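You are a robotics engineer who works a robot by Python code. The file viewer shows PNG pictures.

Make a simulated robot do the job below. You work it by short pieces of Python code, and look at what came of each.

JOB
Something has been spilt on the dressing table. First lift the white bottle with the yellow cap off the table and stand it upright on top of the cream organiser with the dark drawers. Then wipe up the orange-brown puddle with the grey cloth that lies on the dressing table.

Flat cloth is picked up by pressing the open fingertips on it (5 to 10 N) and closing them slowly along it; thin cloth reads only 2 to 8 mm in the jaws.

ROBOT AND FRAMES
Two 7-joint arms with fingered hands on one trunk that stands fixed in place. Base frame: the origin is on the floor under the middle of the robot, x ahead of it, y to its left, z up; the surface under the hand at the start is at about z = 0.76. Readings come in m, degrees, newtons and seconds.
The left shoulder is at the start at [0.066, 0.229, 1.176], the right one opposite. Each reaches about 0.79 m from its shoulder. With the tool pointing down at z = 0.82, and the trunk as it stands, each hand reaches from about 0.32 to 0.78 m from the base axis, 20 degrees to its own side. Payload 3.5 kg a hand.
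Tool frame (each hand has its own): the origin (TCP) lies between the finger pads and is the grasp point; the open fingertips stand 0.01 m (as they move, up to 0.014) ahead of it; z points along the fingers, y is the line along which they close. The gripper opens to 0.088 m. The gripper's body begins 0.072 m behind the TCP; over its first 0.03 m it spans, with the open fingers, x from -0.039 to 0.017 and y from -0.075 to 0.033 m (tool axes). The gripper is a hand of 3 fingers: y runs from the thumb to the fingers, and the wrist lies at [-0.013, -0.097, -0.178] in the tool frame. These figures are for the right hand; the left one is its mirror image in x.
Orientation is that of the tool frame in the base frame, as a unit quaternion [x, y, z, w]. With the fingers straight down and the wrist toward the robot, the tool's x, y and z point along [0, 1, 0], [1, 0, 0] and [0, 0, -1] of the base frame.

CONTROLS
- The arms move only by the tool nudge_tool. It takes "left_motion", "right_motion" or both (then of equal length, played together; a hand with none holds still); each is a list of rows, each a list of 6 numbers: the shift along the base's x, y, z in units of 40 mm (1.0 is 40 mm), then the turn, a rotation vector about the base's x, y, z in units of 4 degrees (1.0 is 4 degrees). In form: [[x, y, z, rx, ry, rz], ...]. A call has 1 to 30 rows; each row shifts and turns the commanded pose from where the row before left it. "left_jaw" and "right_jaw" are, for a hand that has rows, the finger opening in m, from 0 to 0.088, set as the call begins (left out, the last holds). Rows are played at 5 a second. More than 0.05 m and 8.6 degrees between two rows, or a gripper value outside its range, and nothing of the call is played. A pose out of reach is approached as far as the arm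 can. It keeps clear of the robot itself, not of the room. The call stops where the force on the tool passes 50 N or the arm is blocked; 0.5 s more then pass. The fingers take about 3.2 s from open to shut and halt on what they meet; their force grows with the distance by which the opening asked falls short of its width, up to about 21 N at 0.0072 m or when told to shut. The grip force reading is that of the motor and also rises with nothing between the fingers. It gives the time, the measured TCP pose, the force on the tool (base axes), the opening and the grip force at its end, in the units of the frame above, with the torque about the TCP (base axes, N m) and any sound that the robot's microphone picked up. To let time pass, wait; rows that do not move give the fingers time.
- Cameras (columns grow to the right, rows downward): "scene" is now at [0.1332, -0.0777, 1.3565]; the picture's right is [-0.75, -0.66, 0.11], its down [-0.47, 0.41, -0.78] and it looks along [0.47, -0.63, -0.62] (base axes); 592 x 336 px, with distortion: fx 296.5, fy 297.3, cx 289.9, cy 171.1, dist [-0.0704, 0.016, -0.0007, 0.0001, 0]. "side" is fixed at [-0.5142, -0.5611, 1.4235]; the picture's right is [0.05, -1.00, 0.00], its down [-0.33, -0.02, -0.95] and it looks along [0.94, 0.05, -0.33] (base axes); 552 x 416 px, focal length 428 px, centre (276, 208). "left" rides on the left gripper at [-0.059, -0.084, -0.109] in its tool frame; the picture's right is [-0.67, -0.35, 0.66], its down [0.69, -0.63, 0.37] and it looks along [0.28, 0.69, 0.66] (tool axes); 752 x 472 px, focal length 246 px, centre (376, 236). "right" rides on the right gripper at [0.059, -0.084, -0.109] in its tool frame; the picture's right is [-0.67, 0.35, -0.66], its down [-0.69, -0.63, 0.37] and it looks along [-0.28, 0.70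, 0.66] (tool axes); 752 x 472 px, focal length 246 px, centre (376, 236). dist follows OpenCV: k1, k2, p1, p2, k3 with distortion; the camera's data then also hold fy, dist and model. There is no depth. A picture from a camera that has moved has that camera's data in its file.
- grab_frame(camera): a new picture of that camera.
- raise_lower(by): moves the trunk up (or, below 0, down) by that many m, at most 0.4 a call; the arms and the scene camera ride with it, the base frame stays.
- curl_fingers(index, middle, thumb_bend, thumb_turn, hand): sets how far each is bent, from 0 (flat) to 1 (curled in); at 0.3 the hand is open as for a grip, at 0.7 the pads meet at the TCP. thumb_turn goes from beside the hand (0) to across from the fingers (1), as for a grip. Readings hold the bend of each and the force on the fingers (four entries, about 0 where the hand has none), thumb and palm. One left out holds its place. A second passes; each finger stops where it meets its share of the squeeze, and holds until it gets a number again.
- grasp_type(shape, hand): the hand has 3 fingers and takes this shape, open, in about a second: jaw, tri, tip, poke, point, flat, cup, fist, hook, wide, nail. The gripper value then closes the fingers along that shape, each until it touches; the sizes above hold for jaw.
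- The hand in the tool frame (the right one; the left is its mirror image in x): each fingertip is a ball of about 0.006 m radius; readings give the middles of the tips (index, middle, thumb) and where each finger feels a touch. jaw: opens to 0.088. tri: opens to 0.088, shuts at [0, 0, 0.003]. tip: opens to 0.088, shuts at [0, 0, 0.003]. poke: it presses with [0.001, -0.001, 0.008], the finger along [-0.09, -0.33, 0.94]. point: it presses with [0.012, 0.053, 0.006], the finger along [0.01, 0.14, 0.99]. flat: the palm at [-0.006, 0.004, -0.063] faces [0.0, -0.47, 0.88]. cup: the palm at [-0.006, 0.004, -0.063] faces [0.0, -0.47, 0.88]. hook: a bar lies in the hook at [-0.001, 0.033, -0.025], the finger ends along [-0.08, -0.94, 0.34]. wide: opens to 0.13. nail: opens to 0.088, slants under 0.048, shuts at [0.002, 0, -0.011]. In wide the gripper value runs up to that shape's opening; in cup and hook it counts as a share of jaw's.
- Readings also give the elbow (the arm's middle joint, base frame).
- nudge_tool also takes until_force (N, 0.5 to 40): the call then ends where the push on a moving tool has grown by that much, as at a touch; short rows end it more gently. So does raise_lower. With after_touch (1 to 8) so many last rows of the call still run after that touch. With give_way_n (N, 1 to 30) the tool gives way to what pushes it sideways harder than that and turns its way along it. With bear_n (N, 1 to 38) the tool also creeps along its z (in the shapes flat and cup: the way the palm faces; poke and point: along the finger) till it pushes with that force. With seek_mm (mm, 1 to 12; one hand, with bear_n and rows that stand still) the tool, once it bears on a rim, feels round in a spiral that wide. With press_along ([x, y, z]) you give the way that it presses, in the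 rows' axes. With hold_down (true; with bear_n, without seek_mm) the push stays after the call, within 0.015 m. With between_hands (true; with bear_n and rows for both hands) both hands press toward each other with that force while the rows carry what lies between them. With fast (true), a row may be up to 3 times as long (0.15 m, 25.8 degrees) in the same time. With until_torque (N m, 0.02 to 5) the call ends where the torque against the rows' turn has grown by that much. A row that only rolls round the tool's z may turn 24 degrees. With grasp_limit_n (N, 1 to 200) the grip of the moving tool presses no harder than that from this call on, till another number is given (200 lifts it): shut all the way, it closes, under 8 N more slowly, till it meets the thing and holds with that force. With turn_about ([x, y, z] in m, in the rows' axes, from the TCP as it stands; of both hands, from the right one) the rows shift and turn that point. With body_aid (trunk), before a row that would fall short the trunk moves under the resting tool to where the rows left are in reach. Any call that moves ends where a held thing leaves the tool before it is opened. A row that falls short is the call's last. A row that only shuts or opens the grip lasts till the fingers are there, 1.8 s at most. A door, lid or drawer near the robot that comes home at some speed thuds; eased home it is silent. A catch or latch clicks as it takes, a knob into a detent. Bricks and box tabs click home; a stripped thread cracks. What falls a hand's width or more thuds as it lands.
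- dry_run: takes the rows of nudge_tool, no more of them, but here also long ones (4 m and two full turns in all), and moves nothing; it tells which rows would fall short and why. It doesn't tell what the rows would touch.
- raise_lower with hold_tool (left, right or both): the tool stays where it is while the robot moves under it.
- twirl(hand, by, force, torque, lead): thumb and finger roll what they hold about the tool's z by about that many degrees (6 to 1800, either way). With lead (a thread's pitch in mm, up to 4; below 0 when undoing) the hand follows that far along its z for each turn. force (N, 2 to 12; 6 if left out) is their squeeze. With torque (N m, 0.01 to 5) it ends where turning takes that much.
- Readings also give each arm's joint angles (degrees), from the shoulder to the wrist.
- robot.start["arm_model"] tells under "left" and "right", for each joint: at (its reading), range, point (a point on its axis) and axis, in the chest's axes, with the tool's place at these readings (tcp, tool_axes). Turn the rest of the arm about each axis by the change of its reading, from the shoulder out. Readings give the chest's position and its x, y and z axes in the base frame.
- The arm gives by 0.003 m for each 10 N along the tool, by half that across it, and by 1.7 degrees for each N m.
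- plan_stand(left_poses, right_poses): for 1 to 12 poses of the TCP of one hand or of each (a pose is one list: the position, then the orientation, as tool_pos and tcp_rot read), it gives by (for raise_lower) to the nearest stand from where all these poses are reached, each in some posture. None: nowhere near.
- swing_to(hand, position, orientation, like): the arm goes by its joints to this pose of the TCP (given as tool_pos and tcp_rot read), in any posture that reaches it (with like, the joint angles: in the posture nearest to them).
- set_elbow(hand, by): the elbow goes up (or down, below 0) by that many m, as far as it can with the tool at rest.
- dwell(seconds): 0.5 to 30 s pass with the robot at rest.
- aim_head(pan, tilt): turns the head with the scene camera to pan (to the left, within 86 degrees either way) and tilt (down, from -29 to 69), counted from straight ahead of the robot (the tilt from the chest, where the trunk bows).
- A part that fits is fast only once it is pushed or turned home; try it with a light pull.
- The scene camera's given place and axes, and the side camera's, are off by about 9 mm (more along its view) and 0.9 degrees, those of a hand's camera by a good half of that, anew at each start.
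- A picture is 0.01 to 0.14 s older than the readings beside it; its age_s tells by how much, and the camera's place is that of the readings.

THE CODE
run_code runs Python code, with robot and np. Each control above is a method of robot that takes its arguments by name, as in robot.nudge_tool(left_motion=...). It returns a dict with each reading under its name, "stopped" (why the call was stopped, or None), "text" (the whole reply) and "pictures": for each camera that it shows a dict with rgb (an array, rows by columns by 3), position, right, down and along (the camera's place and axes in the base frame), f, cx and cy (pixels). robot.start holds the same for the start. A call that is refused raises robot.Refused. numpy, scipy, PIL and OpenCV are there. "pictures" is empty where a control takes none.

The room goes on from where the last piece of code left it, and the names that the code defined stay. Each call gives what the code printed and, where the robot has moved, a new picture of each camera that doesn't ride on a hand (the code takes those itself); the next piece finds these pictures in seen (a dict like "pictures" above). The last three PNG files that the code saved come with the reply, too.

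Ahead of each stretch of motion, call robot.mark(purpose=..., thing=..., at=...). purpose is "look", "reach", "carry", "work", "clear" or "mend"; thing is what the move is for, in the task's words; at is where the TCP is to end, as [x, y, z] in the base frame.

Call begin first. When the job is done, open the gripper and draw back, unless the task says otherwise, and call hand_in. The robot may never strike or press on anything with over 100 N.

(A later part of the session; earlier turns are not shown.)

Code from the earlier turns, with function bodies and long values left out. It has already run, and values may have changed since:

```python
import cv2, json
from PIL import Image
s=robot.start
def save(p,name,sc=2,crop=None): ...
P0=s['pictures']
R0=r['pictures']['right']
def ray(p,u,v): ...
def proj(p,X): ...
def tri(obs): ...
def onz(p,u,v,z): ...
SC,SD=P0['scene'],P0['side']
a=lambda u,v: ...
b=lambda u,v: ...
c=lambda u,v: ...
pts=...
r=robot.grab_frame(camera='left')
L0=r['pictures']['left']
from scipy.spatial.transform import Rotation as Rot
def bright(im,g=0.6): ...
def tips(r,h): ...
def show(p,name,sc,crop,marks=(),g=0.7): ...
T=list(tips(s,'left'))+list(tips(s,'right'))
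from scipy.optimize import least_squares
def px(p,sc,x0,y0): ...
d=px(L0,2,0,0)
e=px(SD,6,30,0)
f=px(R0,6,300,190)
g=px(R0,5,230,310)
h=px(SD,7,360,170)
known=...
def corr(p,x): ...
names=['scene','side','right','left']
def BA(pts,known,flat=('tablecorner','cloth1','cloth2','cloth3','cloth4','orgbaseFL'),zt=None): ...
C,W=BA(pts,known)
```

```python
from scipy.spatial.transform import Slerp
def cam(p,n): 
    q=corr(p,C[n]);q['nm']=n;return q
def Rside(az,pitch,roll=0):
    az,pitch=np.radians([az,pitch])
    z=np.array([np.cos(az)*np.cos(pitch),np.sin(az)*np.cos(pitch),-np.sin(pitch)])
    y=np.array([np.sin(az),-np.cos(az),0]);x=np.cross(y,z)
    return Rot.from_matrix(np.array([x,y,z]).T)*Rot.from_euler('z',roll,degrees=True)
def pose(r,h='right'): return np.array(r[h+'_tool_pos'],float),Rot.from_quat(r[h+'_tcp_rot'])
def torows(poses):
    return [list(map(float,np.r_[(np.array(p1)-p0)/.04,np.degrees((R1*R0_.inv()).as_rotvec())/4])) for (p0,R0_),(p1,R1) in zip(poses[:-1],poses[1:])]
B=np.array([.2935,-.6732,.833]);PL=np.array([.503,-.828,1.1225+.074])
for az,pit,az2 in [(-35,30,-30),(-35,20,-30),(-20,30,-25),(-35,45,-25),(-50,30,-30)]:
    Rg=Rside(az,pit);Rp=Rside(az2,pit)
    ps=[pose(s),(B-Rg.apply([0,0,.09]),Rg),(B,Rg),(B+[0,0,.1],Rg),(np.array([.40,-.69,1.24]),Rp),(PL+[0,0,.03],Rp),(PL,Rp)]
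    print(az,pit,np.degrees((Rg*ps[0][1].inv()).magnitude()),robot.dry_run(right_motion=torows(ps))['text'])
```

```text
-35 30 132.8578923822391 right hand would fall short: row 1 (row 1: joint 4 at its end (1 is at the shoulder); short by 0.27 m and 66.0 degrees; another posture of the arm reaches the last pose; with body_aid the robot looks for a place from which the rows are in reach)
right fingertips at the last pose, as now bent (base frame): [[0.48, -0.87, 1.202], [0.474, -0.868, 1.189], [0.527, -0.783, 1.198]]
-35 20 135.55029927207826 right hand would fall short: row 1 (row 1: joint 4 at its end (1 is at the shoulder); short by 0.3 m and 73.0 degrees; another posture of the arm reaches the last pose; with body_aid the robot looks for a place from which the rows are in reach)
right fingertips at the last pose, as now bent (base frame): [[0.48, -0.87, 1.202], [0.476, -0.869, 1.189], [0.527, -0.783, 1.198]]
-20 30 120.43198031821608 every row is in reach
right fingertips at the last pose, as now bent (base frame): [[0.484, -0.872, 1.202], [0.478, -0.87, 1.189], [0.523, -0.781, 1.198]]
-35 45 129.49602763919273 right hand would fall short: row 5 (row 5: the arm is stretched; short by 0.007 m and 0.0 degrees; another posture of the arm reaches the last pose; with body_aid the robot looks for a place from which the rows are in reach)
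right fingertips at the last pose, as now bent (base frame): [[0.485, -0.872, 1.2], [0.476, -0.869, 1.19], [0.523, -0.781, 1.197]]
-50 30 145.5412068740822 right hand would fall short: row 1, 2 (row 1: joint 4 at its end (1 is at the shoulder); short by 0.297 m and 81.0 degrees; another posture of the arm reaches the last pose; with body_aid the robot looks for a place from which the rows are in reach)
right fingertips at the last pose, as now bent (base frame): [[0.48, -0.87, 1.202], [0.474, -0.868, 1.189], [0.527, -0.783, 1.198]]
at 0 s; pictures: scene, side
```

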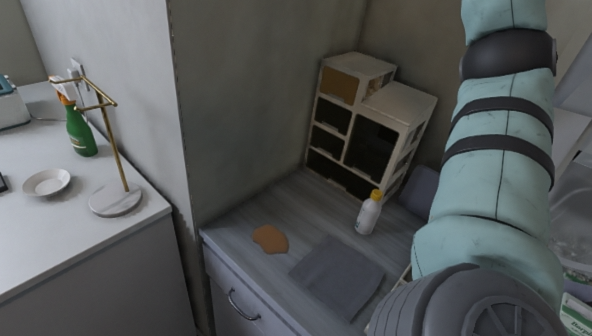

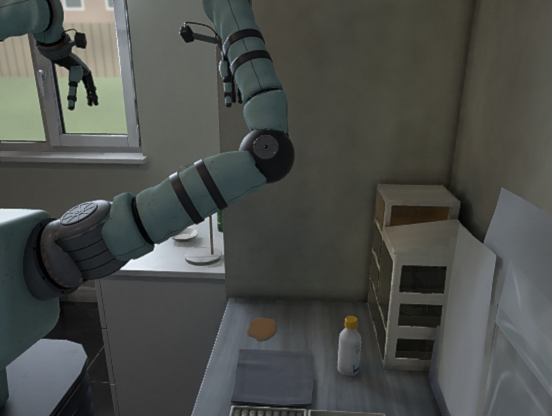

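```python
AM=s['arm_model']['right']
def fk(q,r=s):
    Rc=np.array(r['chest axes']).T;pc=np.array(r['chest position'])
    R=np.eye(3);t=np.zeros(3);P=[]
    for i in range(7):
        p=np.array(AM['point'][i]);ax=np.array(AM['axis'][i]);ax=ax/np.linalg.norm(ax)
        P.append(pc+Rc@(R@p+t))
        Ri=Rot.from_rotvec(ax*np.radians(q[i]-AM['at'][i])).as_matrix()
        t=t+R@(p-Ri@p);R=R@Ri
    return pc+Rc@(R@np.array(AM['tcp'])+t),Rot.from_matrix(Rc@R@np.array(AM['tool_axes']).T),np.array(P)
q0=np.array(s['right_joint angles']);p_,R_,P_=fk(q0);print(p_,R_.as_quat(),P_)
RG=np.array(AM['range'])
def ik(p,R,q,r=s,w=2e-4):
    q=np.clip(q,RG[:,0]+.01,RG[:,1]-.01)
    def res(x):
        pp,RR,P=fk(x,r);return np.r_[pp-p,.2*(RR*R.inv()).as_rotvec(),w*.2*(x-q),.004*(P[3,2]-.8)]
    o=least_squares(res,q,bounds=(RG[:,0],RG[:,1]));return o.x,np.linalg.norm(o.fun[:6])
WR=np.array([-.013,-.097,-.178]);SH=np.array([.066,-.229,1.176])
def sim(ps,q,r=s,every=2):
    for i,(p,R) in enumerate(ps):
        q,e_=ik(p,R,q,r)
        if i%every==0 or i==len(ps)-1: print(i,np.round(p,3),'q',np.round(q),'err %.3f'%e_,'elb',np.round(fk(q,r)[2][3],2),'wr',np.round(p+R.apply(WR),2),'%.2f'%np.linalg.norm(p+R.apply(WR)-SH))
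    return q
def bez(cp,t):
    cp=[np.array(c_,float) for c_ in cp]
    while len(cp)>1: cp=[(1-t)*x+t*y for x,y in zip(cp[:-1],cp[1:])]
    return cp[0]
def ease(t,k=.6): return (1-k)*t+k*(t*t*(3-2*t))
def curve(cp,Ra,Rb,n,r0=0,r1=1,k=.6):
    sl=Slerp([0,1],Rot.concatenate([Ra,Rb]))
    return [(bez(cp,ease(t,k)),sl(ease(np.clip((t-r0)/(r1-r0),0,1),k))) for t in np.linspace(0,1,n+1)]
def chk(rows):
    a_=np.array(rows);print(len(rows),'max step',np.linalg.norm(a_[:,:3],axis=1).max()*.04,np.linalg.norm(a_[:,3:],axis=1).max()*4)
Rg=Rside(-32,30);p0,Rs=pose(s)
PRE=B-Rg.apply([0,0,.085])+[0,0,.015]
ps=curve([p0,[.41,-.60,1.25],[.26,-.64,1.02],PRE],Rs,Rg,24)
chk(torows(ps));q=sim(ps,q0)
print(robot.dry_run(right_motion=torows(ps))['text'])
Rp=Rside(-28,30)
ps2=curve([PRE,B],Rg,Rg,3)+curve([B,B+[0,.0,.35],[.36,-.68,1.27],PL+[0,0,.03]],Rg,Rp,16)+[(PL,Rp)]
sim(ps2,q)
SCc,SDc=cam(SC,'scene'),cam(SD,'side')
print('board corner',tri([(SCc,360+925/4,80+150/4),(SDc,*h(950,600)[1:])]))
print('tray',[onz(SDc,*b(u,v)[1:],.78) for u,v in[(168,985),(465,997),(780,1015)]],onz(SCc,*a(925,935)[1:],.78),onz(SCc,*a(742,1200)[1:],.78))
print('purple',onz(SCc,*a(875,690)[1:],.76))
```

```text
[ 0.3845 -0.4058  1.3531] [0.7072 0.707  0.0002 0.0017] [[ 0.0536 -0.1732  1.1421]
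 [ 0.0756 -0.2326  1.1653]
 [ 0.096  -0.3154  1.195 ]
 [ 0.1561 -0.4972  1.2877]
 [ 0.2023 -0.4901  1.3715]
 [ 0.2872 -0.418   1.5307]
 [ 0.3205 -0.4181  1.4869]]
24 max step 0.03249569443130173 7.049246313054649
0 [ 0.387 -0.408  1.35 ] q [ 109.   96.  -38.   88.  157. -148.   84.] err 0.000 elb [ 0.16 -0.5   1.28] wr [ 0.29 -0.42  1.53] 0.46
2 [ 0.389 -0.433  1.336] q [  97.  101.  -29.   90.  149. -138.   77.] err 0.000 elb [ 0.14 -0.51  1.27] wr [ 0.28 -0.44  1.51] 0.45
4 [ 0.389 -0.467  1.312] q [  89.  114.  -34.   95.  138. -113.   64.] err 0.000 elb [ 0.07 -0.52  1.27] wr [ 0.27 -0.47  1.48] 0.43
6 [ 0.383 -0.503  1.279] q [ 95. 126. -52. 102. 130. -92.  59.] err 0.000 elb [ 0.02 -0.51  1.27] wr [ 0.25 -0.49  1.43] 0.41
8 [ 0.371 -0.539  1.236] q [104. 135. -70. 111. 117. -77.  63.] err 0.000 elb [-0.03 -0.51  1.24] wr [ 0.23 -0.51  1.38] 0.38
10 [ 0.352 -0.57   1.186] q [115. 144. -86. 119. 100. -69.  74.] err 0.000 elb [-0.06 -0.5   1.2 ] wr [ 0.2  -0.52  1.31] 0.35
12 [ 0.329 -0.595  1.131] q [ 99. 147. -90. 124.  80. -53.  94.] err 0.021 elb [-0.08 -0.48  1.23] wr [ 0.17 -0.52  1.24] 0.32
14 [ 0.303 -0.613  1.075] q [ 60. 147. -90. 131.  16. -37. 172.] err 0.023 elb [-0.05 -0.45  1.32] wr [ 0.15 -0.52  1.17] 0.30
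16 [ 0.279 -0.625  1.022] q [  81.  147. -111.  133.   20.  -51.  172.] err 0.015 elb [-0.08 -0.47  1.27] wr [ 0.14 -0.51  1.11] 0.29
18 [ 0.259 -0.632  0.975] q [  98.  147. -127.  131.   25.  -61.  172.] err 0.033 elb [-0.09 -0.48  1.22] wr [ 0.13 -0.49  1.06] 0.30
20 [ 0.245 -0.634  0.937] q [ 106.  147. -134.  126.   31.  -64.  172.] err 0.056 elb [-0.09 -0.49  1.19] wr [ 0.14 -0.48  1.02] 0.31
22 [ 0.236 -0.635  0.909] q [ 110.  147. -138.  122.   36.  -63.  172.] err 0.076 elb [-0.08 -0.49  1.18] wr [ 0.14 -0.47  0.99] 0.32
24 [ 0.231 -0.634  0.89 ] q [ 113.  147. -141.  119.   39.  -61.  172.] err 0.089 elb [-0.08 -0.49  1.17] wr [ 0.15 -0.47  0.97] 0.33
every row is in reach
right fingertips at the last pose, as now bent (base frame): [[0.207, -0.676, 0.895], [0.201, -0.673, 0.883], [0.257, -0.59, 0.891]]
0 [ 0.231 -0.634  0.89 ] q [ 113.  147. -141.  119.   39.  -61.  172.] err 0.089 elb [-0.08 -0.49  1.17] wr [ 0.15 -0.47  0.97] 0.33
2 [ 0.275 -0.662  0.85 ] q [ 122.  147. -147.  113.   36.  -59.  172.] err 0.085 elb [-0.07 -0.5   1.15] wr [ 0.19 -0.49  0.93] 0.38
4 [ 0.294 -0.673  0.833] q [ 123.  147. -147.  111.   37.  -58.  172.] err 0.094 elb [-0.07 -0.5   1.15] wr [ 0.21 -0.51  0.91] 0.41
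6 [ 0.295 -0.673  0.908] q [ 131.  147. -147.  112.   36.  -68.  172.] err 0.060 elb [-0.06 -0.5   1.13] wr [ 0.21 -0.51  0.99] 0.37
8 [ 0.301 -0.675  1.008] q [ 125.  147. -130.  120.   46.  -80.  172.] err 0.039 elb [-0.06 -0.5   1.15] wr [ 0.21 -0.51  1.09] 0.33
10 [ 0.317 -0.681  1.104] q [ 132.  147. -119.  123.   55.  -95.  172.] err 0.009 elb [-0.05 -0.5   1.14] wr [ 0.23 -0.52  1.18] 0.33
12 [ 0.345 -0.695  1.177] q [ 147.  142. -117.  115.   62. -105.  166.] err 0.000 elb [-0.01 -0.52  1.14] wr [ 0.25 -0.53  1.26] 0.36
14 [ 0.383 -0.721  1.22 ] q [ 158.  133. -123.  102.   62. -103.  160.] err 0.000 elb [ 0.04 -0.53  1.16] wr [ 0.29 -0.56  1.3 ] 0.42
16 [ 0.428 -0.757  1.236] q [ 164.  121. -136.   84.   62.  -89.  156.] err 0.000 elb [ 0.07 -0.53  1.21] wr [ 0.33 -0.59  1.31] 0.47
18 [ 0.472 -0.797  1.234] q [ 149.  104. -143.   65.   70.  -66.  154.] err 0.000 elb [ 0.12 -0.51  1.27] wr [ 0.38 -0.64  1.31] 0.53
20 [ 0.503 -0.828  1.227] q [ 127.   92. -137.   45.   84.  -50.  143.] err 0.000 elb [ 0.18 -0.49  1.28] wr [ 0.41 -0.67  1.3 ] 0.57
21 [ 0.503 -0.828  1.197] q [ 124.   94. -136.   49.   79.  -49.  149.] err 0.000 elb [ 0.18 -0.5   1.27] wr [ 0.41 -0.67  1.27] 0.56
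board corner (array([ 0.0091, -0.8188,  1.1857]), [array([-0.1,  0.2]), array([ 0.1, -0.3])])
tray [array([ 0.142 , -0.4291,  0.78  ]), array([ 0.1439, -0.5767,  0.78  ]), array([ 0.1425, -0.73  ,  0.78  ])] [ 0.141  -0.6435  0.78  ] [ 0.1411 -0.4219  0.78  ]
purple [ 0.2688 -0.853   0.76  ]
at 0 s; pictures: scene, side
```

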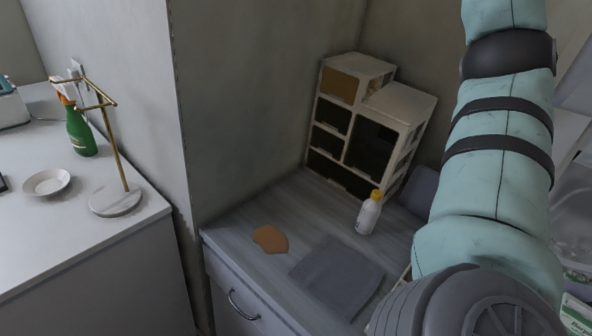

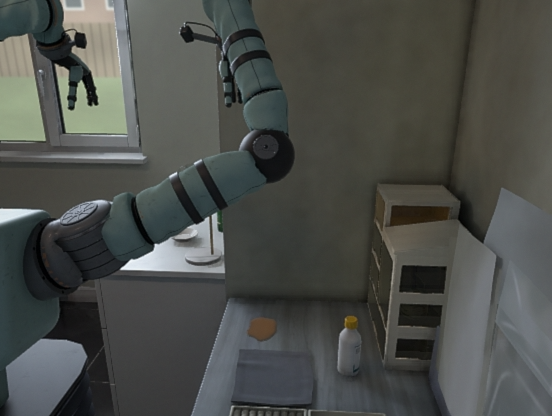

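```python
def ik(p,R,q,r=s,w=2e-4):
    q=np.clip(q,RG[:,0]+.01,RG[:,1]-.01);mid=RG.mean(1);hw=(RG[:,1]-RG[:,0])/2
    def res(x):
        pp,RR,P=fk(x,r);return np.r_[pp-p,.2*(RR*R.inv()).as_rotvec(),w*(x-q),.01*(P[3,2]-.8),.005*((x-mid)/hw)**2]
    o=least_squares(res,q,bounds=(RG[:,0],RG[:,1]));return o.x,np.linalg.norm(o.fun[:6])
ps=curve([p0,[.42,-.60,1.25],[.28,-.66,1.02],PRE],Rs,Rg,24)
chk(torows(ps));q=sim(ps,q0,every=3)
sim(ps2,q,every=3)
full=ps[::2]+ps2[3:4]+ps2[6::2]+[ps2[-1]]
print(len(full),robot.dry_run(right_motion=torows(full))['text'])
```

```text
24 max step 0.03263247794852172 7.049246313054649
0 [ 0.387 -0.408  1.35 ] q [ 111.   97.  -41.   88.  156. -146.   82.] err 0.000 elb [ 0.15 -0.5   1.29] wr [ 0.29 -0.42  1.53] 0.46
3 [ 0.392 -0.45   1.325] q [ 100.  107.  -39.   92.  142. -125.   69.] err 0.000 elb [ 0.11 -0.51  1.27] wr [ 0.28 -0.46  1.49] 0.44
6 [ 0.389 -0.505  1.279] q [ 98. 124. -54. 101. 129. -93.  59.] err 0.000 elb [ 0.02 -0.51  1.26] wr [ 0.26 -0.49  1.43] 0.41
9 [ 0.371 -0.56   1.212] q [102. 138. -75. 113. 110. -68.  66.] err 0.000 elb [-0.04 -0.5   1.24] wr [ 0.22 -0.52  1.34] 0.37
12 [ 0.34  -0.603  1.131] q [ 99. 147. -91. 122.  79. -49.  93.] err 0.011 elb [-0.08 -0.48  1.23] wr [ 0.19 -0.53  1.24] 0.33
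15 [ 0.302 -0.629  1.048] q [  69.  147. -100.  131.   17.  -40.  172.] err 0.004 elb [-0.07 -0.46  1.3 ] wr [ 0.16 -0.52  1.14] 0.31
18 [ 0.268 -0.639  0.975] q [ 100.  147. -128.  129.   24.  -60.  172.] err 0.027 elb [-0.09 -0.48  1.21] wr [ 0.14 -0.5   1.06] 0.31
21 [ 0.244 -0.639  0.922] q [ 110.  147. -137.  123.   33.  -63.  172.] err 0.064 elb [-0.08 -0.49  1.18] wr [ 0.14 -0.48  1.  ] 0.32
24 [ 0.231 -0.634  0.89 ] q [ 113.  147. -141.  119.   39.  -61.  172.] err 0.089 elb [-0.08 -0.49  1.17] wr [ 0.15 -0.47  0.97] 0.33
0 [ 0.231 -0.634  0.89 ] q [ 113.  147. -141.  119.   39.  -61.  172.] err 0.089 elb [-0.08 -0.49  1.17] wr [ 0.15 -0.47  0.97] 0.33
3 [ 0.294 -0.673  0.833] q [ 123.  147. -147.  111.   37.  -58.  172.] err 0.094 elb [-0.07 -0.5   1.15] wr [ 0.21 -0.51  0.91] 0.41
6 [ 0.295 -0.673  0.908] q [ 131.  147. -147.  112.   36.  -68.  172.] err 0.060 elb [-0.06 -0.5   1.13] wr [ 0.21 -0.51  0.99] 0.37
9 [ 0.308 -0.677  1.058] q [ 126.  147. -123.  122.   51.  -87.  172.] err 0.025 elb [-0.06 -0.5   1.15] wr [ 0.22 -0.51  1.14] 0.32
12 [ 0.345 -0.695  1.177] q [ 133.  139. -110.  116.   64. -100.  170.] err 0.000 elb [-0.02 -0.52  1.17] wr [ 0.25 -0.53  1.26] 0.36
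15 [ 0.406 -0.738  1.231] q [ 127.  123. -105.   94.   67.  -90.  162.] err 0.000 elb [ 0.04 -0.53  1.23] wr [ 0.31 -0.57  1.31] 0.44
18 [ 0.472 -0.797  1.234] q [ 115.  106. -103.   66.   69.  -70.  152.] err 0.000 elb [ 0.12 -0.52  1.26] wr [ 0.38 -0.64  1.31] 0.53
21 [ 0.503 -0.828  1.197] q [100.  97. -98.  50.  71. -57. 146.] err 0.000 elb [ 0.17 -0.51  1.24] wr [ 0.41 -0.67  1.27] 0.56
23 every row is in reach
right fingertips at the last pose, as now bent (base frame): [[0.482, -0.871, 1.202], [0.476, -0.869, 1.189], [0.525, -0.782, 1.198]]
at 0 s; pictures: scene, side
```

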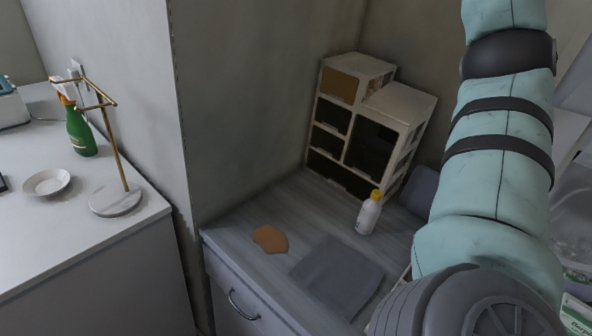

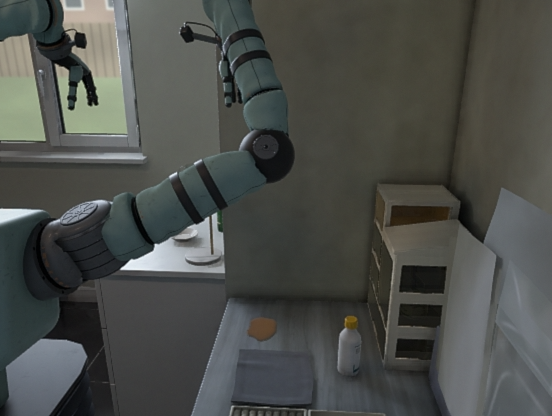

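```python
rng=np.random.default_rng(0)
def allik(p,R,n=30,r=s):
    out=[];mid=RG.mean(1);hw=(RG[:,1]-RG[:,0])/2
    for i in range(n):
        q=mid+hw*rng.uniform(-.8,.8,7)
        def res(x):
            pp,RR,P=fk(x,r);return np.r_[pp-p,.2*(RR*R.inv()).as_rotvec(),.003*((x-mid)/hw)]
        o=least_squares(res,q,bounds=(RG[:,0],RG[:,1]),max_nfev=60)
        if np.linalg.norm(o.fun[:6])<.002 and not any(np.abs(o.x-y).max()<10 for y in out): out.append(o.x)
    return out
for nm,(p,R) in dict(PRE=(PRE,Rg),B=(B,Rg),PL=(PL,Rp),cloth=(np.array([.26,-.5,.77]),Rside(30,90)),cloth2=(np.array([.26,-.5,.77]),Rside(0,90)),cloth3=(np.array([.26,-.5,.77]),Rside(90,90))).items():
    print(nm)
    for x in allik(p,R,14): print('  ',np.round(x),np.round(fk(x)[2][3],2))
```

```text
PRE
   [ 11. 115. -75. 130. 151.  96.  24.] [ 0.08 -0.53  1.24]
   [  4.  -7.  68. 130.  12. -66.  96.] [ 0.04 -0.23  0.84]
   [ 64.   3. 128. 130.  33. -72.  22.] [ 0.31 -0.23  0.96]
   [ 39.  -9. 103. 130.  24. -66.  53.] [ 0.2  -0.2   0.88]
   [  4. 115. -68. 130.  30. -96. -97.] [ 0.08 -0.53  1.24]
   [-43.  47.  24. 128. 141.  86. -43.] [-0.13 -0.45  1.02]
B
   [-16.  24.  33. 109. 140.  68. -66.] [-0.05 -0.38  0.89]
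   [ 33.  -6.  91. 111.   8. -47.  62.] [ 0.18 -0.22  0.87]
   [   7.  100.  -61.  110.   29.  -88. -113.] [ 0.08 -0.54  1.17]
   [-13.  95. -36. 109. 155.  89.   9.] [ 0.05 -0.54  1.15]
   [-27.  50.  14. 108. 141.  80. -39.] [-0.07 -0.47  0.98]
   [ 48.  -3. 108. 110.  18. -47.  38.] [ 0.25 -0.22  0.9 ]
   [ 12.  -2.  67. 110.  -2. -51.  96.] [ 0.09 -0.26  0.84]
   [170. 125. 138. 103. 152.  85.  11.] [ 0.06 -0.53  1.16]
PL
   [-60. 134.  28.  34. 104. -42. 139.] [ 0.2  -0.47  1.26]
   [-56. 141.   0.  34. -67.  33. -64.] [ 0.21 -0.46  1.27]
   [  68.   94.  -48.   49. -154.   65.  -74.] [ 0.17 -0.52  1.21]
   [ 61.  65.  34.  49.   8. -76. 110.] [ 0.25 -0.48  1.12]
   [ 68.  57.  50.  49.  -9. -71.  98.] [ 0.28 -0.46  1.13]
   [ 54.  76.  10.  48.  31. -76. 125.] [ 0.21 -0.51  1.14]
   [  81.   51.   70.   50.  114.   61. -131.] [ 0.31 -0.43  1.15]
   [  69.   57.   51.   49.  130.   71. -122.] [ 0.28 -0.45  1.13]
   [129.  65. 147.  49. 164. -15. 116.] [ 0.26 -0.42  1.31]
cloth
   [-26.  93. -18. 128.  38. -76. 147.] [ 0.03 -0.54  1.15]
   [ 66. -13. 123. 130. 144.  83.  99.] [ 0.29 -0.15  0.96]
   [-27.  36.  17. 128.  37. -95.  93.] [-0.09 -0.42  0.94]
   [ -29.   46.   12.  128.  164.   92. -132.] [-0.08 -0.46  0.98]
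   [  3. -11.  53. 129.  23. -97.  34.] [ 0.04 -0.21  0.84]
   [-20.  18.  27. 128.  33. -98.  74.] [-0.07 -0.34  0.88]
   [ 18. -18.  70. 130. 143.  94. 141.] [ 0.11 -0.17  0.85]
cloth2
   [ 89.  -2. 142. 126. -14. -46. -34.] [ 0.35 -0.16  1.06]
   [  12.  -14.   53.  126.   -1. -102.   62.] [ 0.09 -0.18  0.85]
   [ -19.   65.   -4.  125.   62. -119.  160.] [-0.01 -0.51  1.02]
   [ 92.   3. 147. 126. 148.  43. 114.] [ 0.36 -0.18  1.09]
   [ -17.   42.    9.  125.  140.  128. -130.] [-0.04 -0.44  0.94]
   [ -11.   17.   23.  125.   32. -126.  113.] [-0.02 -0.34  0.87]
   [   2.   -5.   40.  126.   10. -113.   80.] [ 0.04 -0.23  0.84]
   [ -19.   64.   -4.  125.  161.  120. -102.] [-0.01 -0.51  1.02]
   [ -19.   52.    4.  125.   57. -125.  150.] [-0.03 -0.48  0.97]
cloth3
   [-45.  65.  17. 116.  67. -32.  16.] [-0.09 -0.5   1.08]
   [ 83.  32. 147. 117. 100. 117.  -6.] [ 0.35 -0.34  1.09]
   [  6. 111. -69. 118. 116.  26. -32.] [ 0.08 -0.53  1.22]
   [-37.  48.  24. 116.  75. -52.   5.] [-0.11 -0.46  1.01]
   [  4. 111. -67. 118. -51. -26. 161.] [ 0.08 -0.53  1.22]
   [ -35.   42.   27.  116. -135.   58.  152.] [-0.11 -0.44  0.99]
at 0 s; pictures: none, as the robot has not moved
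```

```python
def ikz(p,R,q,ez,r=s):
    def res(x):
        pp,RR,P=fk(x,r);return np.r_[pp-p,.2*(RR*R.inv()).as_rotvec(),.2*(P[3,1]-ez)]
    o=least_squares(res,np.clip(q,RG[:,0]+.01,RG[:,1]-.01),bounds=(RG[:,0],RG[:,1]));return o.x,np.linalg.norm(o.fun[:6])
for az,pit in[(-32,30),(-22,35)]:
  Rg_=Rside(az,pit);PRE_=B-Rg_.apply([0,0,.085])+[0,0,.015]
  for nm,p in dict(PRE=PRE_,B=B,up=B+[.02,0,.25]).items():
    q=np.array([4,-7,68,130,12,-66,96.])
    for ey in[-.28,-.36,-.42,-.48]:
        q,e_=ikz(p,Rg_,q,ey);print(az,nm,np.round(q),'%.3f'%e_,np.round(fk(q)[2][3],2))
        if nm=='PRE' and ey==-.42: qP=q.copy()
for t in np.linspace(0,1,11):
    p,R,P=fk(q0+(qP-q0)*t);print(np.round(p,2),np.round(P[3],2),np.round(P[5],2),np.round(R.apply([0,0,1]),2))
print([onz(SCc,565,295,z) for z in(.78,.85,.92)])
```

```text
-32 PRE [-13.   3.  51. 130.   8. -70. 121.] 0.000 [-0.04 -0.28  0.86]
-32 PRE [-29.  22.  36. 129.   7. -77. 153.] 0.000 [-0.12 -0.36  0.92]
-32 PRE [-37.  35.  29. 128.   9. -82. 172.] 0.000 [-0.14 -0.41  0.97]
-32 PRE [-38.  37.  29. 128.  11. -83. 172.] 0.004 [-0.14 -0.42  0.98]
-32 B [  3.   3.  57. 110.  -4. -55. 111.] 0.000 [ 0.05 -0.28  0.84]
-32 B [-13.  20.  36. 109.  -4. -66. 145.] 0.000 [-0.04 -0.36  0.88]
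-32 B [-22.  35.  24. 109.   1. -74. 167.] 0.000 [-0.06 -0.42  0.93]
-32 B [-23.  40.  22. 109.   3. -76. 172.] 0.003 [-0.07 -0.44  0.94]
-32 up [ 72.  15.  90. 128.  -5. -85.  50.] 0.000 [ 0.35 -0.28  1.03]
-32 up [  37.   22.   68.  127.   15. -108.   97.] 0.000 [ 0.22 -0.36  0.91]
-32 up [  17.   33.   58.  127.   30. -117.  124.] 0.000 [ 0.12 -0.42  0.91]
-32 up [  -4.   48.   51.  126.   45. -119.  152.] 0.000 [ 0.03 -0.48  0.96]
-22 PRE [ -3.   2.  68. 128.  30. -74.  92.] 0.000 [ 0.01 -0.28  0.85]
-22 PRE [-29.  21.  45. 127.  22. -69. 130.] 0.000 [-0.12 -0.36  0.92]
-22 PRE [-43.  38.  36. 126.  18. -68. 157.] 0.000 [-0.15 -0.42  1.  ]
-22 PRE [-50.  49.  32. 126.  16. -69. 172.] 0.001 [-0.15 -0.45  1.06]
-22 B [  8.   3.  66. 111.  16. -58.  84.] 0.000 [ 0.06 -0.28  0.84]
-22 B [-14.  20.  41. 110.  10. -60. 124.] 0.000 [-0.04 -0.36  0.88]
-22 B [-24.  35.  29. 109.   9. -63. 149.] 0.000 [-0.08 -0.42  0.94]
-22 B [-32.  51.  19. 109.   9. -66. 172.] 0.000 [-0.08 -0.47  1.  ]
-22 up [102.  26. 107. 125. -10. -79.   8.] 0.001 [ 0.37 -0.29  1.19]
-22 up [  46.   24.   77.  125.   23. -115.   79.] 0.000 [ 0.26 -0.36  0.95]
-22 up [  22.   33.   65.  125.   41. -121.  111.] 0.000 [ 0.15 -0.42  0.91]
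-22 up [  -4.   48.   57.  124.   54. -115.  138.] 0.000 [ 0.02 -0.48  0.96]
[ 0.38 -0.41  1.35] [ 0.16 -0.5   1.29] [ 0.29 -0.42  1.53] [ 0. -0. -1.]
[ 0.44 -0.39  1.3 ] [ 0.19 -0.49  1.26] [ 0.35 -0.39  1.48] [-0.03  0.06 -1.  ]
[ 0.49 -0.38  1.23] [ 0.22 -0.5   1.22] [ 0.4  -0.38  1.41] [-0.02  0.14 -0.99]
[ 0.52 -0.37  1.16] [ 0.23 -0.5   1.17] [ 0.43 -0.38  1.34] [ 0.03  0.24 -0.97]
[ 0.54 -0.38  1.08] [ 0.22 -0.5   1.11] [ 0.44 -0.38  1.26] [ 0.12  0.34 -0.93]
[ 0.54 -0.39  1.01] [ 0.19 -0.5   1.06] [ 0.42 -0.4   1.18] [ 0.25  0.41 -0.88]
[ 0.52 -0.43  0.95] [ 0.14 -0.5   1.01] [ 0.39 -0.42  1.11] [ 0.41  0.41 -0.82]
[ 0.48 -0.48  0.91] [ 0.07 -0.49  0.97] [ 0.35 -0.44  1.05] [ 0.57  0.33 -0.75]
[ 0.41 -0.54  0.88] [-0.   -0.48  0.96] [ 0.28 -0.47  1.01] [ 0.7   0.15 -0.7 ]
[ 0.33 -0.6   0.87] [-0.08 -0.45  0.97] [ 0.2  -0.49  0.99] [ 0.76 -0.07 -0.65]
[ 0.23 -0.65  0.9 ] [-0.15 -0.42  1.  ] [ 0.12 -0.5   0.99] [ 0.76 -0.31 -0.57]
[array([-0.1908, -0.8453,  0.78  ]), array([-0.1524, -0.7539,  0.85  ]), array([-0.1141, -0.6625,  0.92  ])]
at 0 s; pictures: none, as the robot has not moved
```

```python
Rg=Rside(-22,30);Rp=Rside(-26,30)
PRE=B-Rg.apply([0,0,.07])+[0,0,.02]
ps=curve([p0,[.41,-.47,1.15],[.25,-.63,1.03],PRE],Rs,Rg,22,r0=.1,r1=1,k=.5)
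chk(torows(ps));q=sim(ps,q0,every=2)
HP=np.array([[0,.056,0],[0,-.056,0],[-.015,.056,0],[0,.045,-.05],[0,-.045,-.05],[0,0,-.07],[.059,-.084,-.109],WR])
for p,R in ps[12:]:
    X=p+R.apply(HP);dd=np.hypot(np.maximum(np.hypot(X[:,0]-B[0],X[:,1]-B[1])-.025,0),np.maximum(X[:,2]-.894,0))
    print('%.3f'%dd.min(),X.min(0),X.max(0))
ps2=curve([B,B+[0,.0,.3],[.36,-.68,1.29],PL+[0,0,.03]],Rg,Rp,10)
full=ps[::2]+ps2+[(PL,Rp)]
print(robot.dry_run(right_motion=torows(ps))['text'])
print(len(full),robot.dry_run(right_motion=torows(full))['text'])
```

```text
22 max step 0.03306574089201761 7.694959502342512
0 [ 0.387 -0.408  1.35 ] q [ 111.   97.  -41.   88.  156. -146.   82.] err 0.000 elb [ 0.15 -0.5   1.29] wr [ 0.29 -0.42  1.53] 0.46
2 [ 0.389 -0.42   1.316] q [ 102.  103.  -39.   94.  149. -132.   71.] err 0.000 elb [ 0.13 -0.51  1.27] wr [ 0.29 -0.43  1.49] 0.44
4 [ 0.387 -0.438  1.273] q [  96.  116.  -46.  103.  140. -107.   60.] err 0.001 elb [ 0.06 -0.52  1.27] wr [ 0.28 -0.45  1.44] 0.41
6 [ 0.378 -0.463  1.225] q [ 97. 129. -60. 114. 129. -85.  56.] err 0.001 elb [ 0.   -0.51  1.26] wr [ 0.25 -0.46  1.39] 0.37
8 [ 0.361 -0.494  1.173] q [101. 140. -75. 123. 115. -67.  60.] err 0.001 elb [-0.05 -0.5   1.24] wr [ 0.22 -0.48  1.32] 0.33
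10 [ 0.338 -0.528  1.122] q [105. 147. -90. 128.  97. -57.  71.] err 0.012 elb [-0.08 -0.48  1.22] wr [ 0.19 -0.5   1.25] 0.30
12 [ 0.312 -0.562  1.073] q [ 78. 147. -92. 130.  58. -30. 108.] err 0.033 elb [-0.07 -0.46  1.28] wr [ 0.15 -0.51  1.19] 0.29
14 [ 0.287 -0.593  1.026] q [  68.  147. -103.  133.    4.  -33.  172.] err 0.020 elb [-0.07 -0.46  1.3 ] wr [ 0.13 -0.51  1.13] 0.30
16 [ 0.265 -0.618  0.983] q [  85.  147. -121.  130.   10.  -43.  172.] err 0.024 elb [-0.09 -0.47  1.25] wr [ 0.12 -0.51  1.07] 0.31
18 [ 0.25  -0.635  0.944] q [  98.  147. -132.  126.   17.  -48.  172.] err 0.040 elb [-0.09 -0.48  1.22] wr [ 0.11 -0.51  1.03] 0.32
20 [ 0.241 -0.646  0.912] q [ 106.  147. -139.  121.   24.  -50.  172.] err 0.057 elb [-0.09 -0.49  1.19] wr [ 0.12 -0.51  0.99] 0.34
22 [ 0.237 -0.65   0.888] q [ 112.  147. -143.  116.   28.  -50.  172.] err 0.070 elb [-0.08 -0.49  1.18] wr [ 0.12 -0.5   0.97] 0.35
0.193 [ 0.1541 -0.615   1.0571] [ 0.3429 -0.4684  1.1882]
0.163 [ 0.1405 -0.6334  1.0335] [ 0.3237 -0.4813  1.1569]
0.138 [ 0.1294 -0.6498  1.0113] [ 0.3048 -0.4936  1.127 ]
0.113 [ 0.121  -0.6638  0.9904] [ 0.2869 -0.5049  1.1003]
0.090 [ 0.1155 -0.6754  0.971 ] [ 0.2706 -0.5137  1.0802]
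0.071 [ 0.1126 -0.6845  0.953 ] [ 0.2568 -0.5125  1.0616]
0.059 [ 0.1123 -0.6911  0.9366] [ 0.2554 -0.5106  1.0445]
0.054 [ 0.1139 -0.696   0.9207] [ 0.2551 -0.5082  1.029 ]
0.052 [ 0.1169 -0.6995  0.903 ] [ 0.2557 -0.5055  1.0152]
0.054 [ 0.1207 -0.7015  0.8877] [ 0.2569 -0.5028  1.0034]
0.058 [ 0.1247 -0.7024  0.875 ] [ 0.2583 -0.5004  0.9936]
every row is in reach
right fingertips at the last pose, as now bent (base frame): [[0.221, -0.696, 0.893], [0.215, -0.694, 0.88], [0.255, -0.603, 0.889]]
24 every row is in reach
right fingertips at the last pose, as now bent (base frame): [[0.483, -0.872, 1.202], [0.477, -0.87, 1.189], [0.524, -0.781, 1.198]]
at 0 s; pictures: scene, side
```

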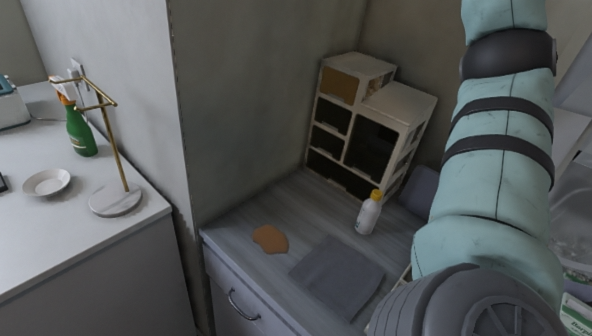

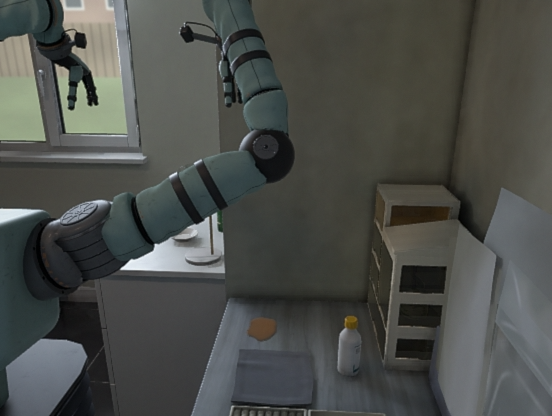

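```python
def brief(r):
    print({k:(np.round(r[k],4).tolist() if not isinstance(r[k],(str,type(None),dict)) else r[k]) for k in r if k.startswith('right') or k in('stopped','time','chest position')})
robot.mark(purpose='reach',thing='white bottle with the yellow cap',at=B.tolist())
r=robot.nudge_tool(right_motion=torows(ps),right_jaw=0.088);print(r['text'])
CMD=ps[-1]
R1=cam(r['pictures']['right'] if 'right' in r['pictures'] else robot.grab_frame(camera='right')['pictures']['right'],'right')
def ring(c_,rad,z,n=24): return [np.array([c_[0]+rad*np.cos(t),c_[1]+rad*np.sin(t),z]) for t in np.linspace(0,2*np.pi,n,endpoint=False)]
show(R1,'a.png',2,(0,0,752,472),ring(B,.025,.762)+ring(B,.025,.848)+ring(B,.014,.8936)+list(tips(r,'right')))
```

```text
time: 5.8
left_tool_pos: [0.3987, -0.0774, 1.3402]
left_tcp_rot: [0.707, 0.707, 0.0, -0.001]
left_ft_force: [-0.3, 1.2, 0.2]
left_ft_torque: [0.0, 0.0, -0.02]
left_width: 0.0876
left_grasp_force: 0.0
left_shape: jaw
left_bend: [0.3, 0.3, 0.3, 0.97]
left_finger forces: [0.0, 0.0, 0.0, 0.0, 0.1, 0.0]
left_fingertips: [[-0.0051, 0.0491, 0.0019], [0.0094, 0.0502, 0.0031], [-0.0003, -0.0498, 0.0012]]
left_joint angles: [153.9, 33.0, -83.7, 72.8, 148.1, -116.3, 112.0]
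left_elbow: [0.2313, 0.1996, 1.4278]
right_tool_pos: [0.2354, -0.6497, 0.8904]
right_tcp_rot: [0.851, -0.166, 0.489, 0.094]
right_ft_force: [-1.0, -0.3, 0.4]
right_ft_torque: [0.01, 0.01, 0.01]
right_width: 0.0878
right_grasp_force: 0.1
right_shape: jaw
right_bend: [0.3, 0.3, 0.3, 0.97]
right_finger forces: [0.0, 0.0, 0.0, 0.0, 0.1, 0.0]
right_fingertips: [[0.0051, 0.0492, 0.0011], [-0.0093, 0.0496, 0.003], [-0.0007, -0.0503, 0.0011]]
right_joint angles: [40.3, -1.2, 109.2, 126.5, 40.4, -80.0, 44.0]
right_elbow: [0.2122, -0.2375, 0.878]
right joints allow a turn about the tool's z of: [160.0, -290.0]
trunk travel left (down, up): [-0.223, 0.232]
chest position: [0.0165, -0.0017, 1.1469]
chest axes: [[0.9896, 0.0002, -0.1441], [0.0, 1.0, 0.0013], [0.1441, -0.0013, 0.9896]]
head pan, tilt: [-48.9, 32.7]
at 6 s; pictures: scene, side, a.png
```

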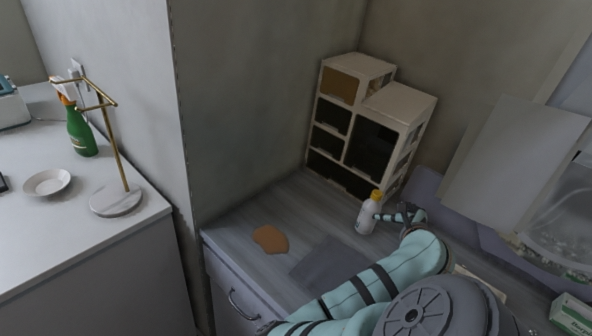

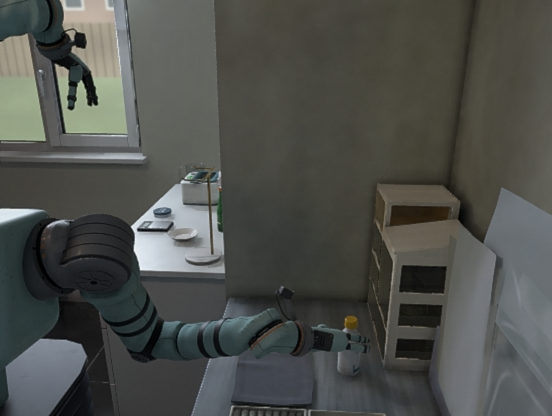

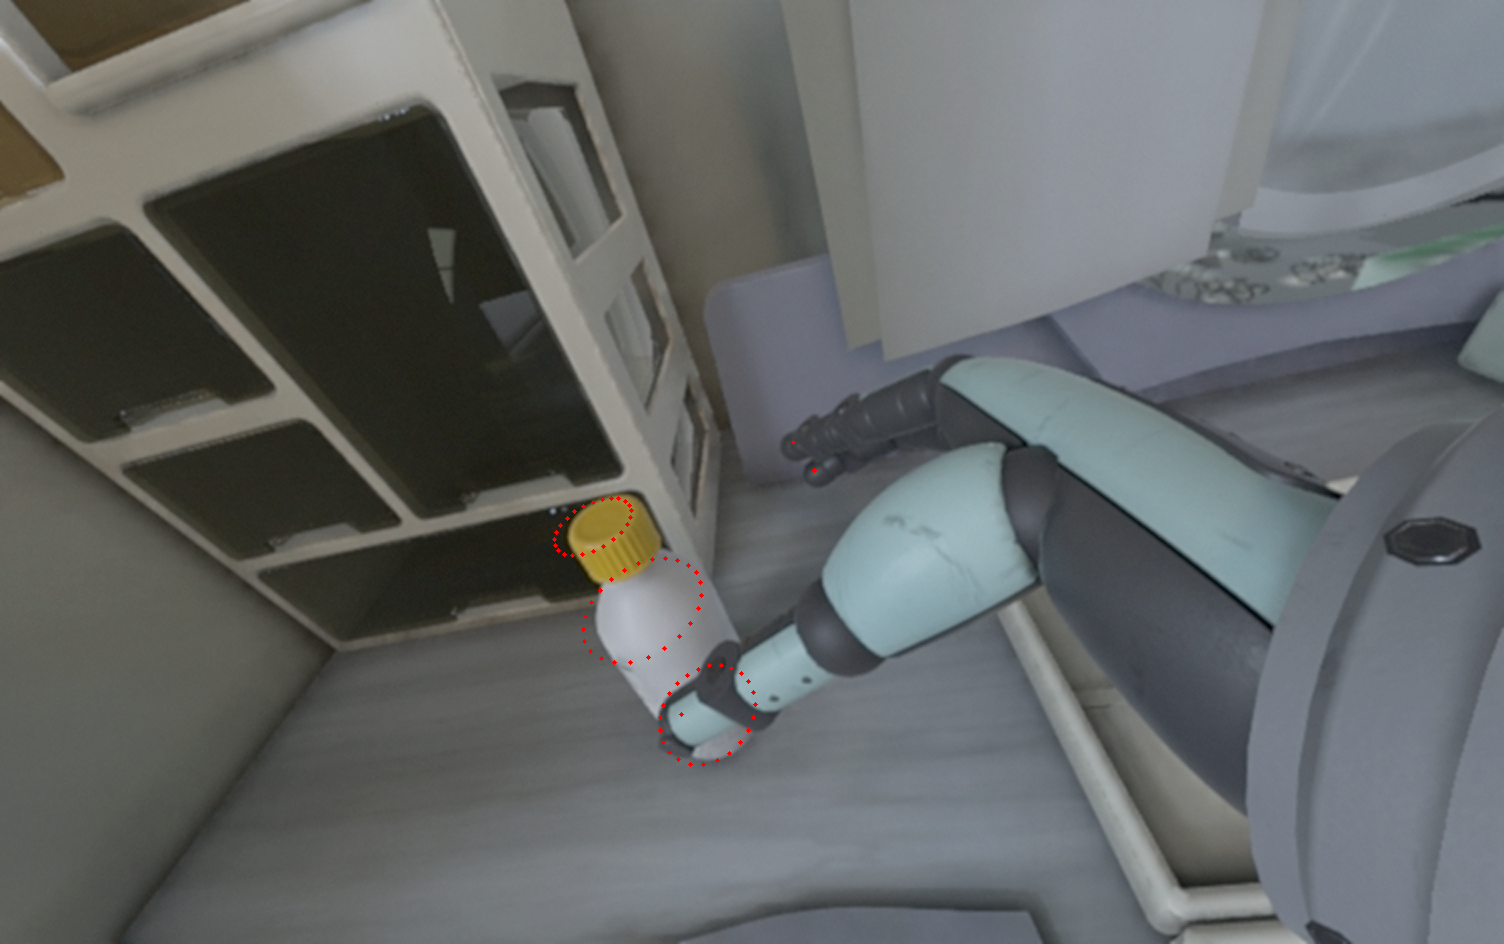

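```python
R1raw=robot.grab_frame(camera='right')['pictures']['right'];R1raw['nm']='right'
k1=px(R1raw,2,0,0)
pts['captop']=[px(SC,12,340,180)(449,152),px(SD,12,320,305)(374,168),g(327,783),k1(603,523)]
pts['orgbaseFL'].append(k1(338,652))
pts['cloth3'].append(k1(1029,911))
C,W=BA(pts,known)
R1=cam(R1raw,'right');Bc=W['captop']
show(R1,'a.png',6,(260,230,400,400),ring(Bc,.024,.764)+ring(Bc,.024,.846)+ring(Bc,.0135,Bc[2]))
show(cam(SD,'side'),'b.png',12,(320,305,385,385),ring(Bc,.024,.764)+ring(Bc,.024,.846)+ring(Bc,.0135,Bc[2]))
show(cam(SC,'scene'),'c.png',12,(340,180,400,245),ring(Bc,.024,.764)+ring(Bc,.024,.846)+ring(Bc,.0135,Bc[2]))
```

```text
cost 19.181366003430977
scene [ 0.0111 -0.0044 -0.0026] [ 0.2677 -0.3696 -0.4895]
side [-0.0031 -0.0022 -0.0163] [ 0.0027 -0.4653 -0.2472]
right [-0.0043  0.0027 -0.0001] [-0.2835 -0.1087  0.008 ]
left [-0.0024  0.0038 -0.0004] [ 0.1027 -0.1589 -0.0028]
captop [ 0.2908 -0.6733  0.8933] [[-0.0, 0.2], [0.3, 0.1], [0.0, 0.4], [-0.2, 0.1]]
tablecorner [ 0.5865 -0.3468  0.7573] [[0.3, 0.3], [-0.2, -0.4], [-0.1, 0.1], [-0.1, -0.3]]
cloth1 [ 0.3391 -0.4159  0.7634] [[0.2, -0.2], [0.2, 0.3], [-0.2, -0.4]]
cloth2 [ 0.3417 -0.5865  0.7613] [[1.4, -0.8], [-1.3, 0.5], [0.2, -0.3]]
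cloth3 [ 0.1753 -0.5876  0.7616] [[0.1, -0.4], [-0.4, 0.2], [-0.0, -0.0]]
cloth4 [ 0.1718 -0.4225  0.7615] [[0.0, 0.2], [0.1, -0.2]]
upFL [ 0.5804 -0.7595  1.1228] [[0.0, 0.3], [-0.1, -0.1], [0.2, -0.0]]
upBL [ 0.5816 -0.9262  1.1224] [[-0.4, -0.0], [0.0, -0.0], [0.0, 0.3]]
upBR [ 0.4378 -0.9246  1.1233] [[0.0, -0.2], [-0.1, 0.4], [0.2, -0.0]]
upFR [ 0.4375 -0.7585  1.1236] [[2.1, 0.0], [0.4, -0.6], [-0.6, -0.5]]
loFL [ 0.4358 -0.7565  1.0549] [[-0.5, -0.1], [0.0, 0.0], [0.0, 0.2]]
loBL [ 0.4332 -0.9243  1.0804] [[-0.0, 0.1], [0.0, -0.1]]
loFR [ 0.3013 -0.755   1.0512] [[-0.0, 0.4], [0.1, -0.3]]
orgbaseFL [ 0.5797 -0.7565  0.7604] [[-0.7, 0.3], [-0.0, -0.1], [0.1, -0.1]]
wcorner [ 0.6705 -0.3223  0.7912] [[-0.7, -0.3], [0.4, 0.2], [0.3, 0.6]]
wcorner2 [0.6656 0.1219 0.8063] [[-0.1, 0.1], [-0.1, -0.2]]
standfoot [ 0.7775 -0.2598  0.8093] [[0.2, -0.1], [-0.3, -0.3], [-0.1, -0.1], [0.2, 0.1]]
bar [ 0.6845 -0.2602  1.0929] [[-0.2, -0.1], [-0.2, 0.4], [-0.1, -0.1]]
at 6 s; pictures: a.png, b.png, c.png
```

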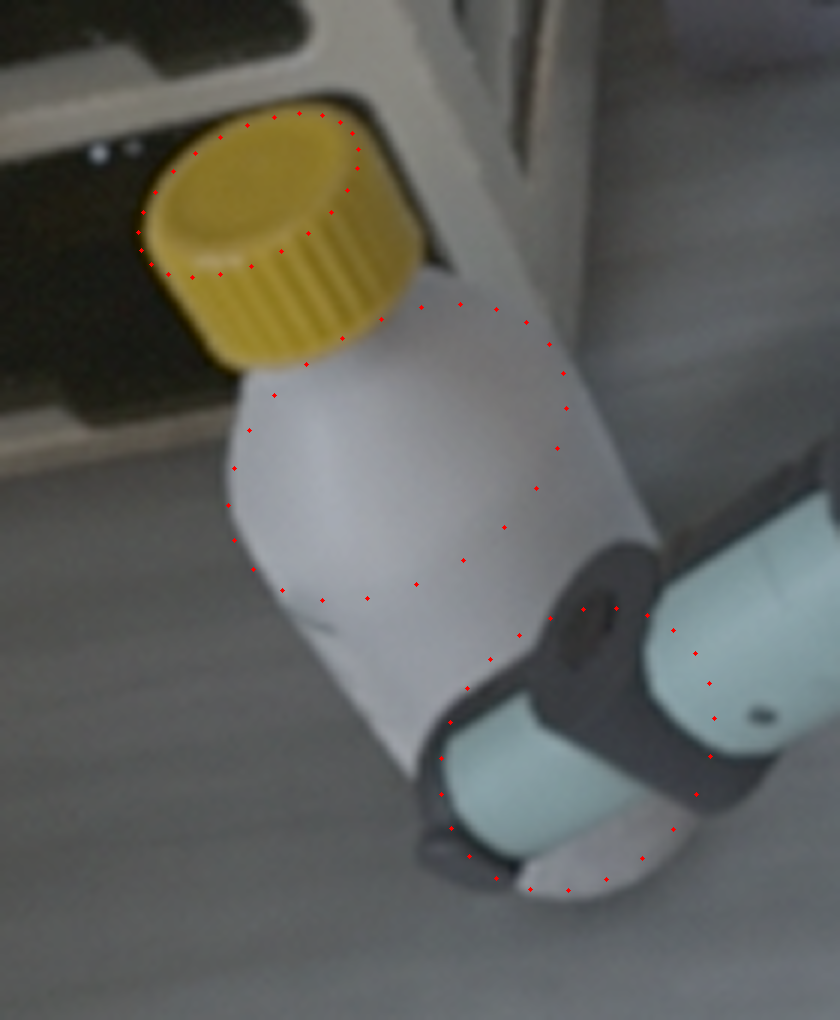

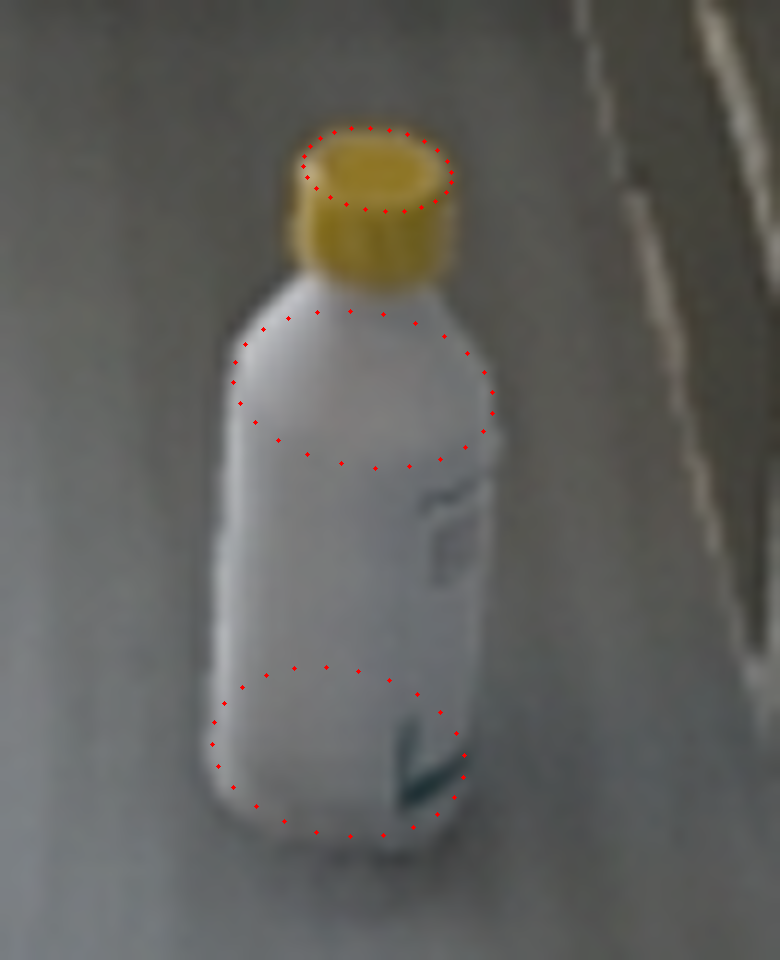

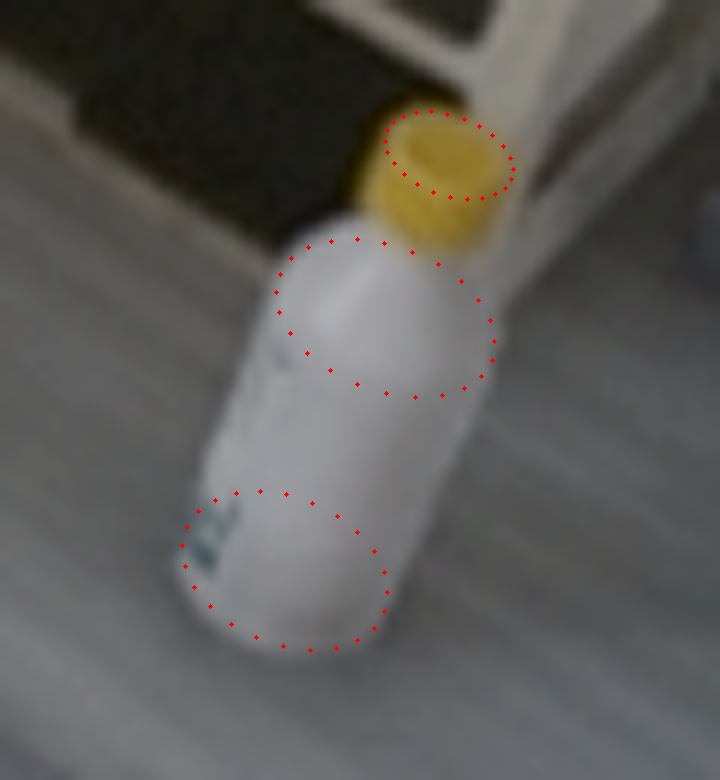

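```python
B=np.array([.2908,-.6733,.830])
p,R=pose(r)
ps=curve([p,B-Rg.apply([0,0,.04]),B],R,Rg,6,k=.7)
robot.mark(purpose='reach',thing='white bottle with the yellow cap',at=B.tolist())
r=robot.nudge_tool(right_motion=torows(ps));brief(r)
def hc(): return cam(robot.grab_frame(camera='right')['pictures']['right'],'right')
R2=hc();show(R2,'a.png',2,(0,0,752,472),ring(Bc,.024,.764)+ring(Bc,.024,.846)+ring(Bc,.0135,Bc[2]))
```

```text
{'stopped': None, 'time': 7.4, 'right_tool_pos': [0.2916, -0.6723, 0.8293], 'right_tcp_rot': [0.85, -0.163, 0.491, 0.096], 'right_ft_force': [0.4, -0.3, -0.5], 'right_ft_torque': [0.01, -0.01, 0.03], 'right_width': 0.0878, 'right_grasp_force': 0.0, 'right_shape': 'jaw', 'right_bend': [0.3, 0.3, 0.3, 0.97], 'right_finger forces': [0.0, 0.0, 0.0, 0.1, 0.0, 0.0], 'right_fingertips': [[0.0051, 0.0492, 0.0011], [-0.0093, 0.0496, 0.003], [-0.0007, -0.0503, 0.0011]], 'right_joint angles': [44.6, -0.4, 109.8, 110.1, 34.2, -60.4, 29.8], 'right_elbow': [0.2279, -0.2411, 0.8908], "right joints allow a turn about the tool's z of": [150.0, -360.0], 'chest position': [0.0168, -0.0018, 1.1467]}
at 7 s; pictures: scene, side, a.png
```

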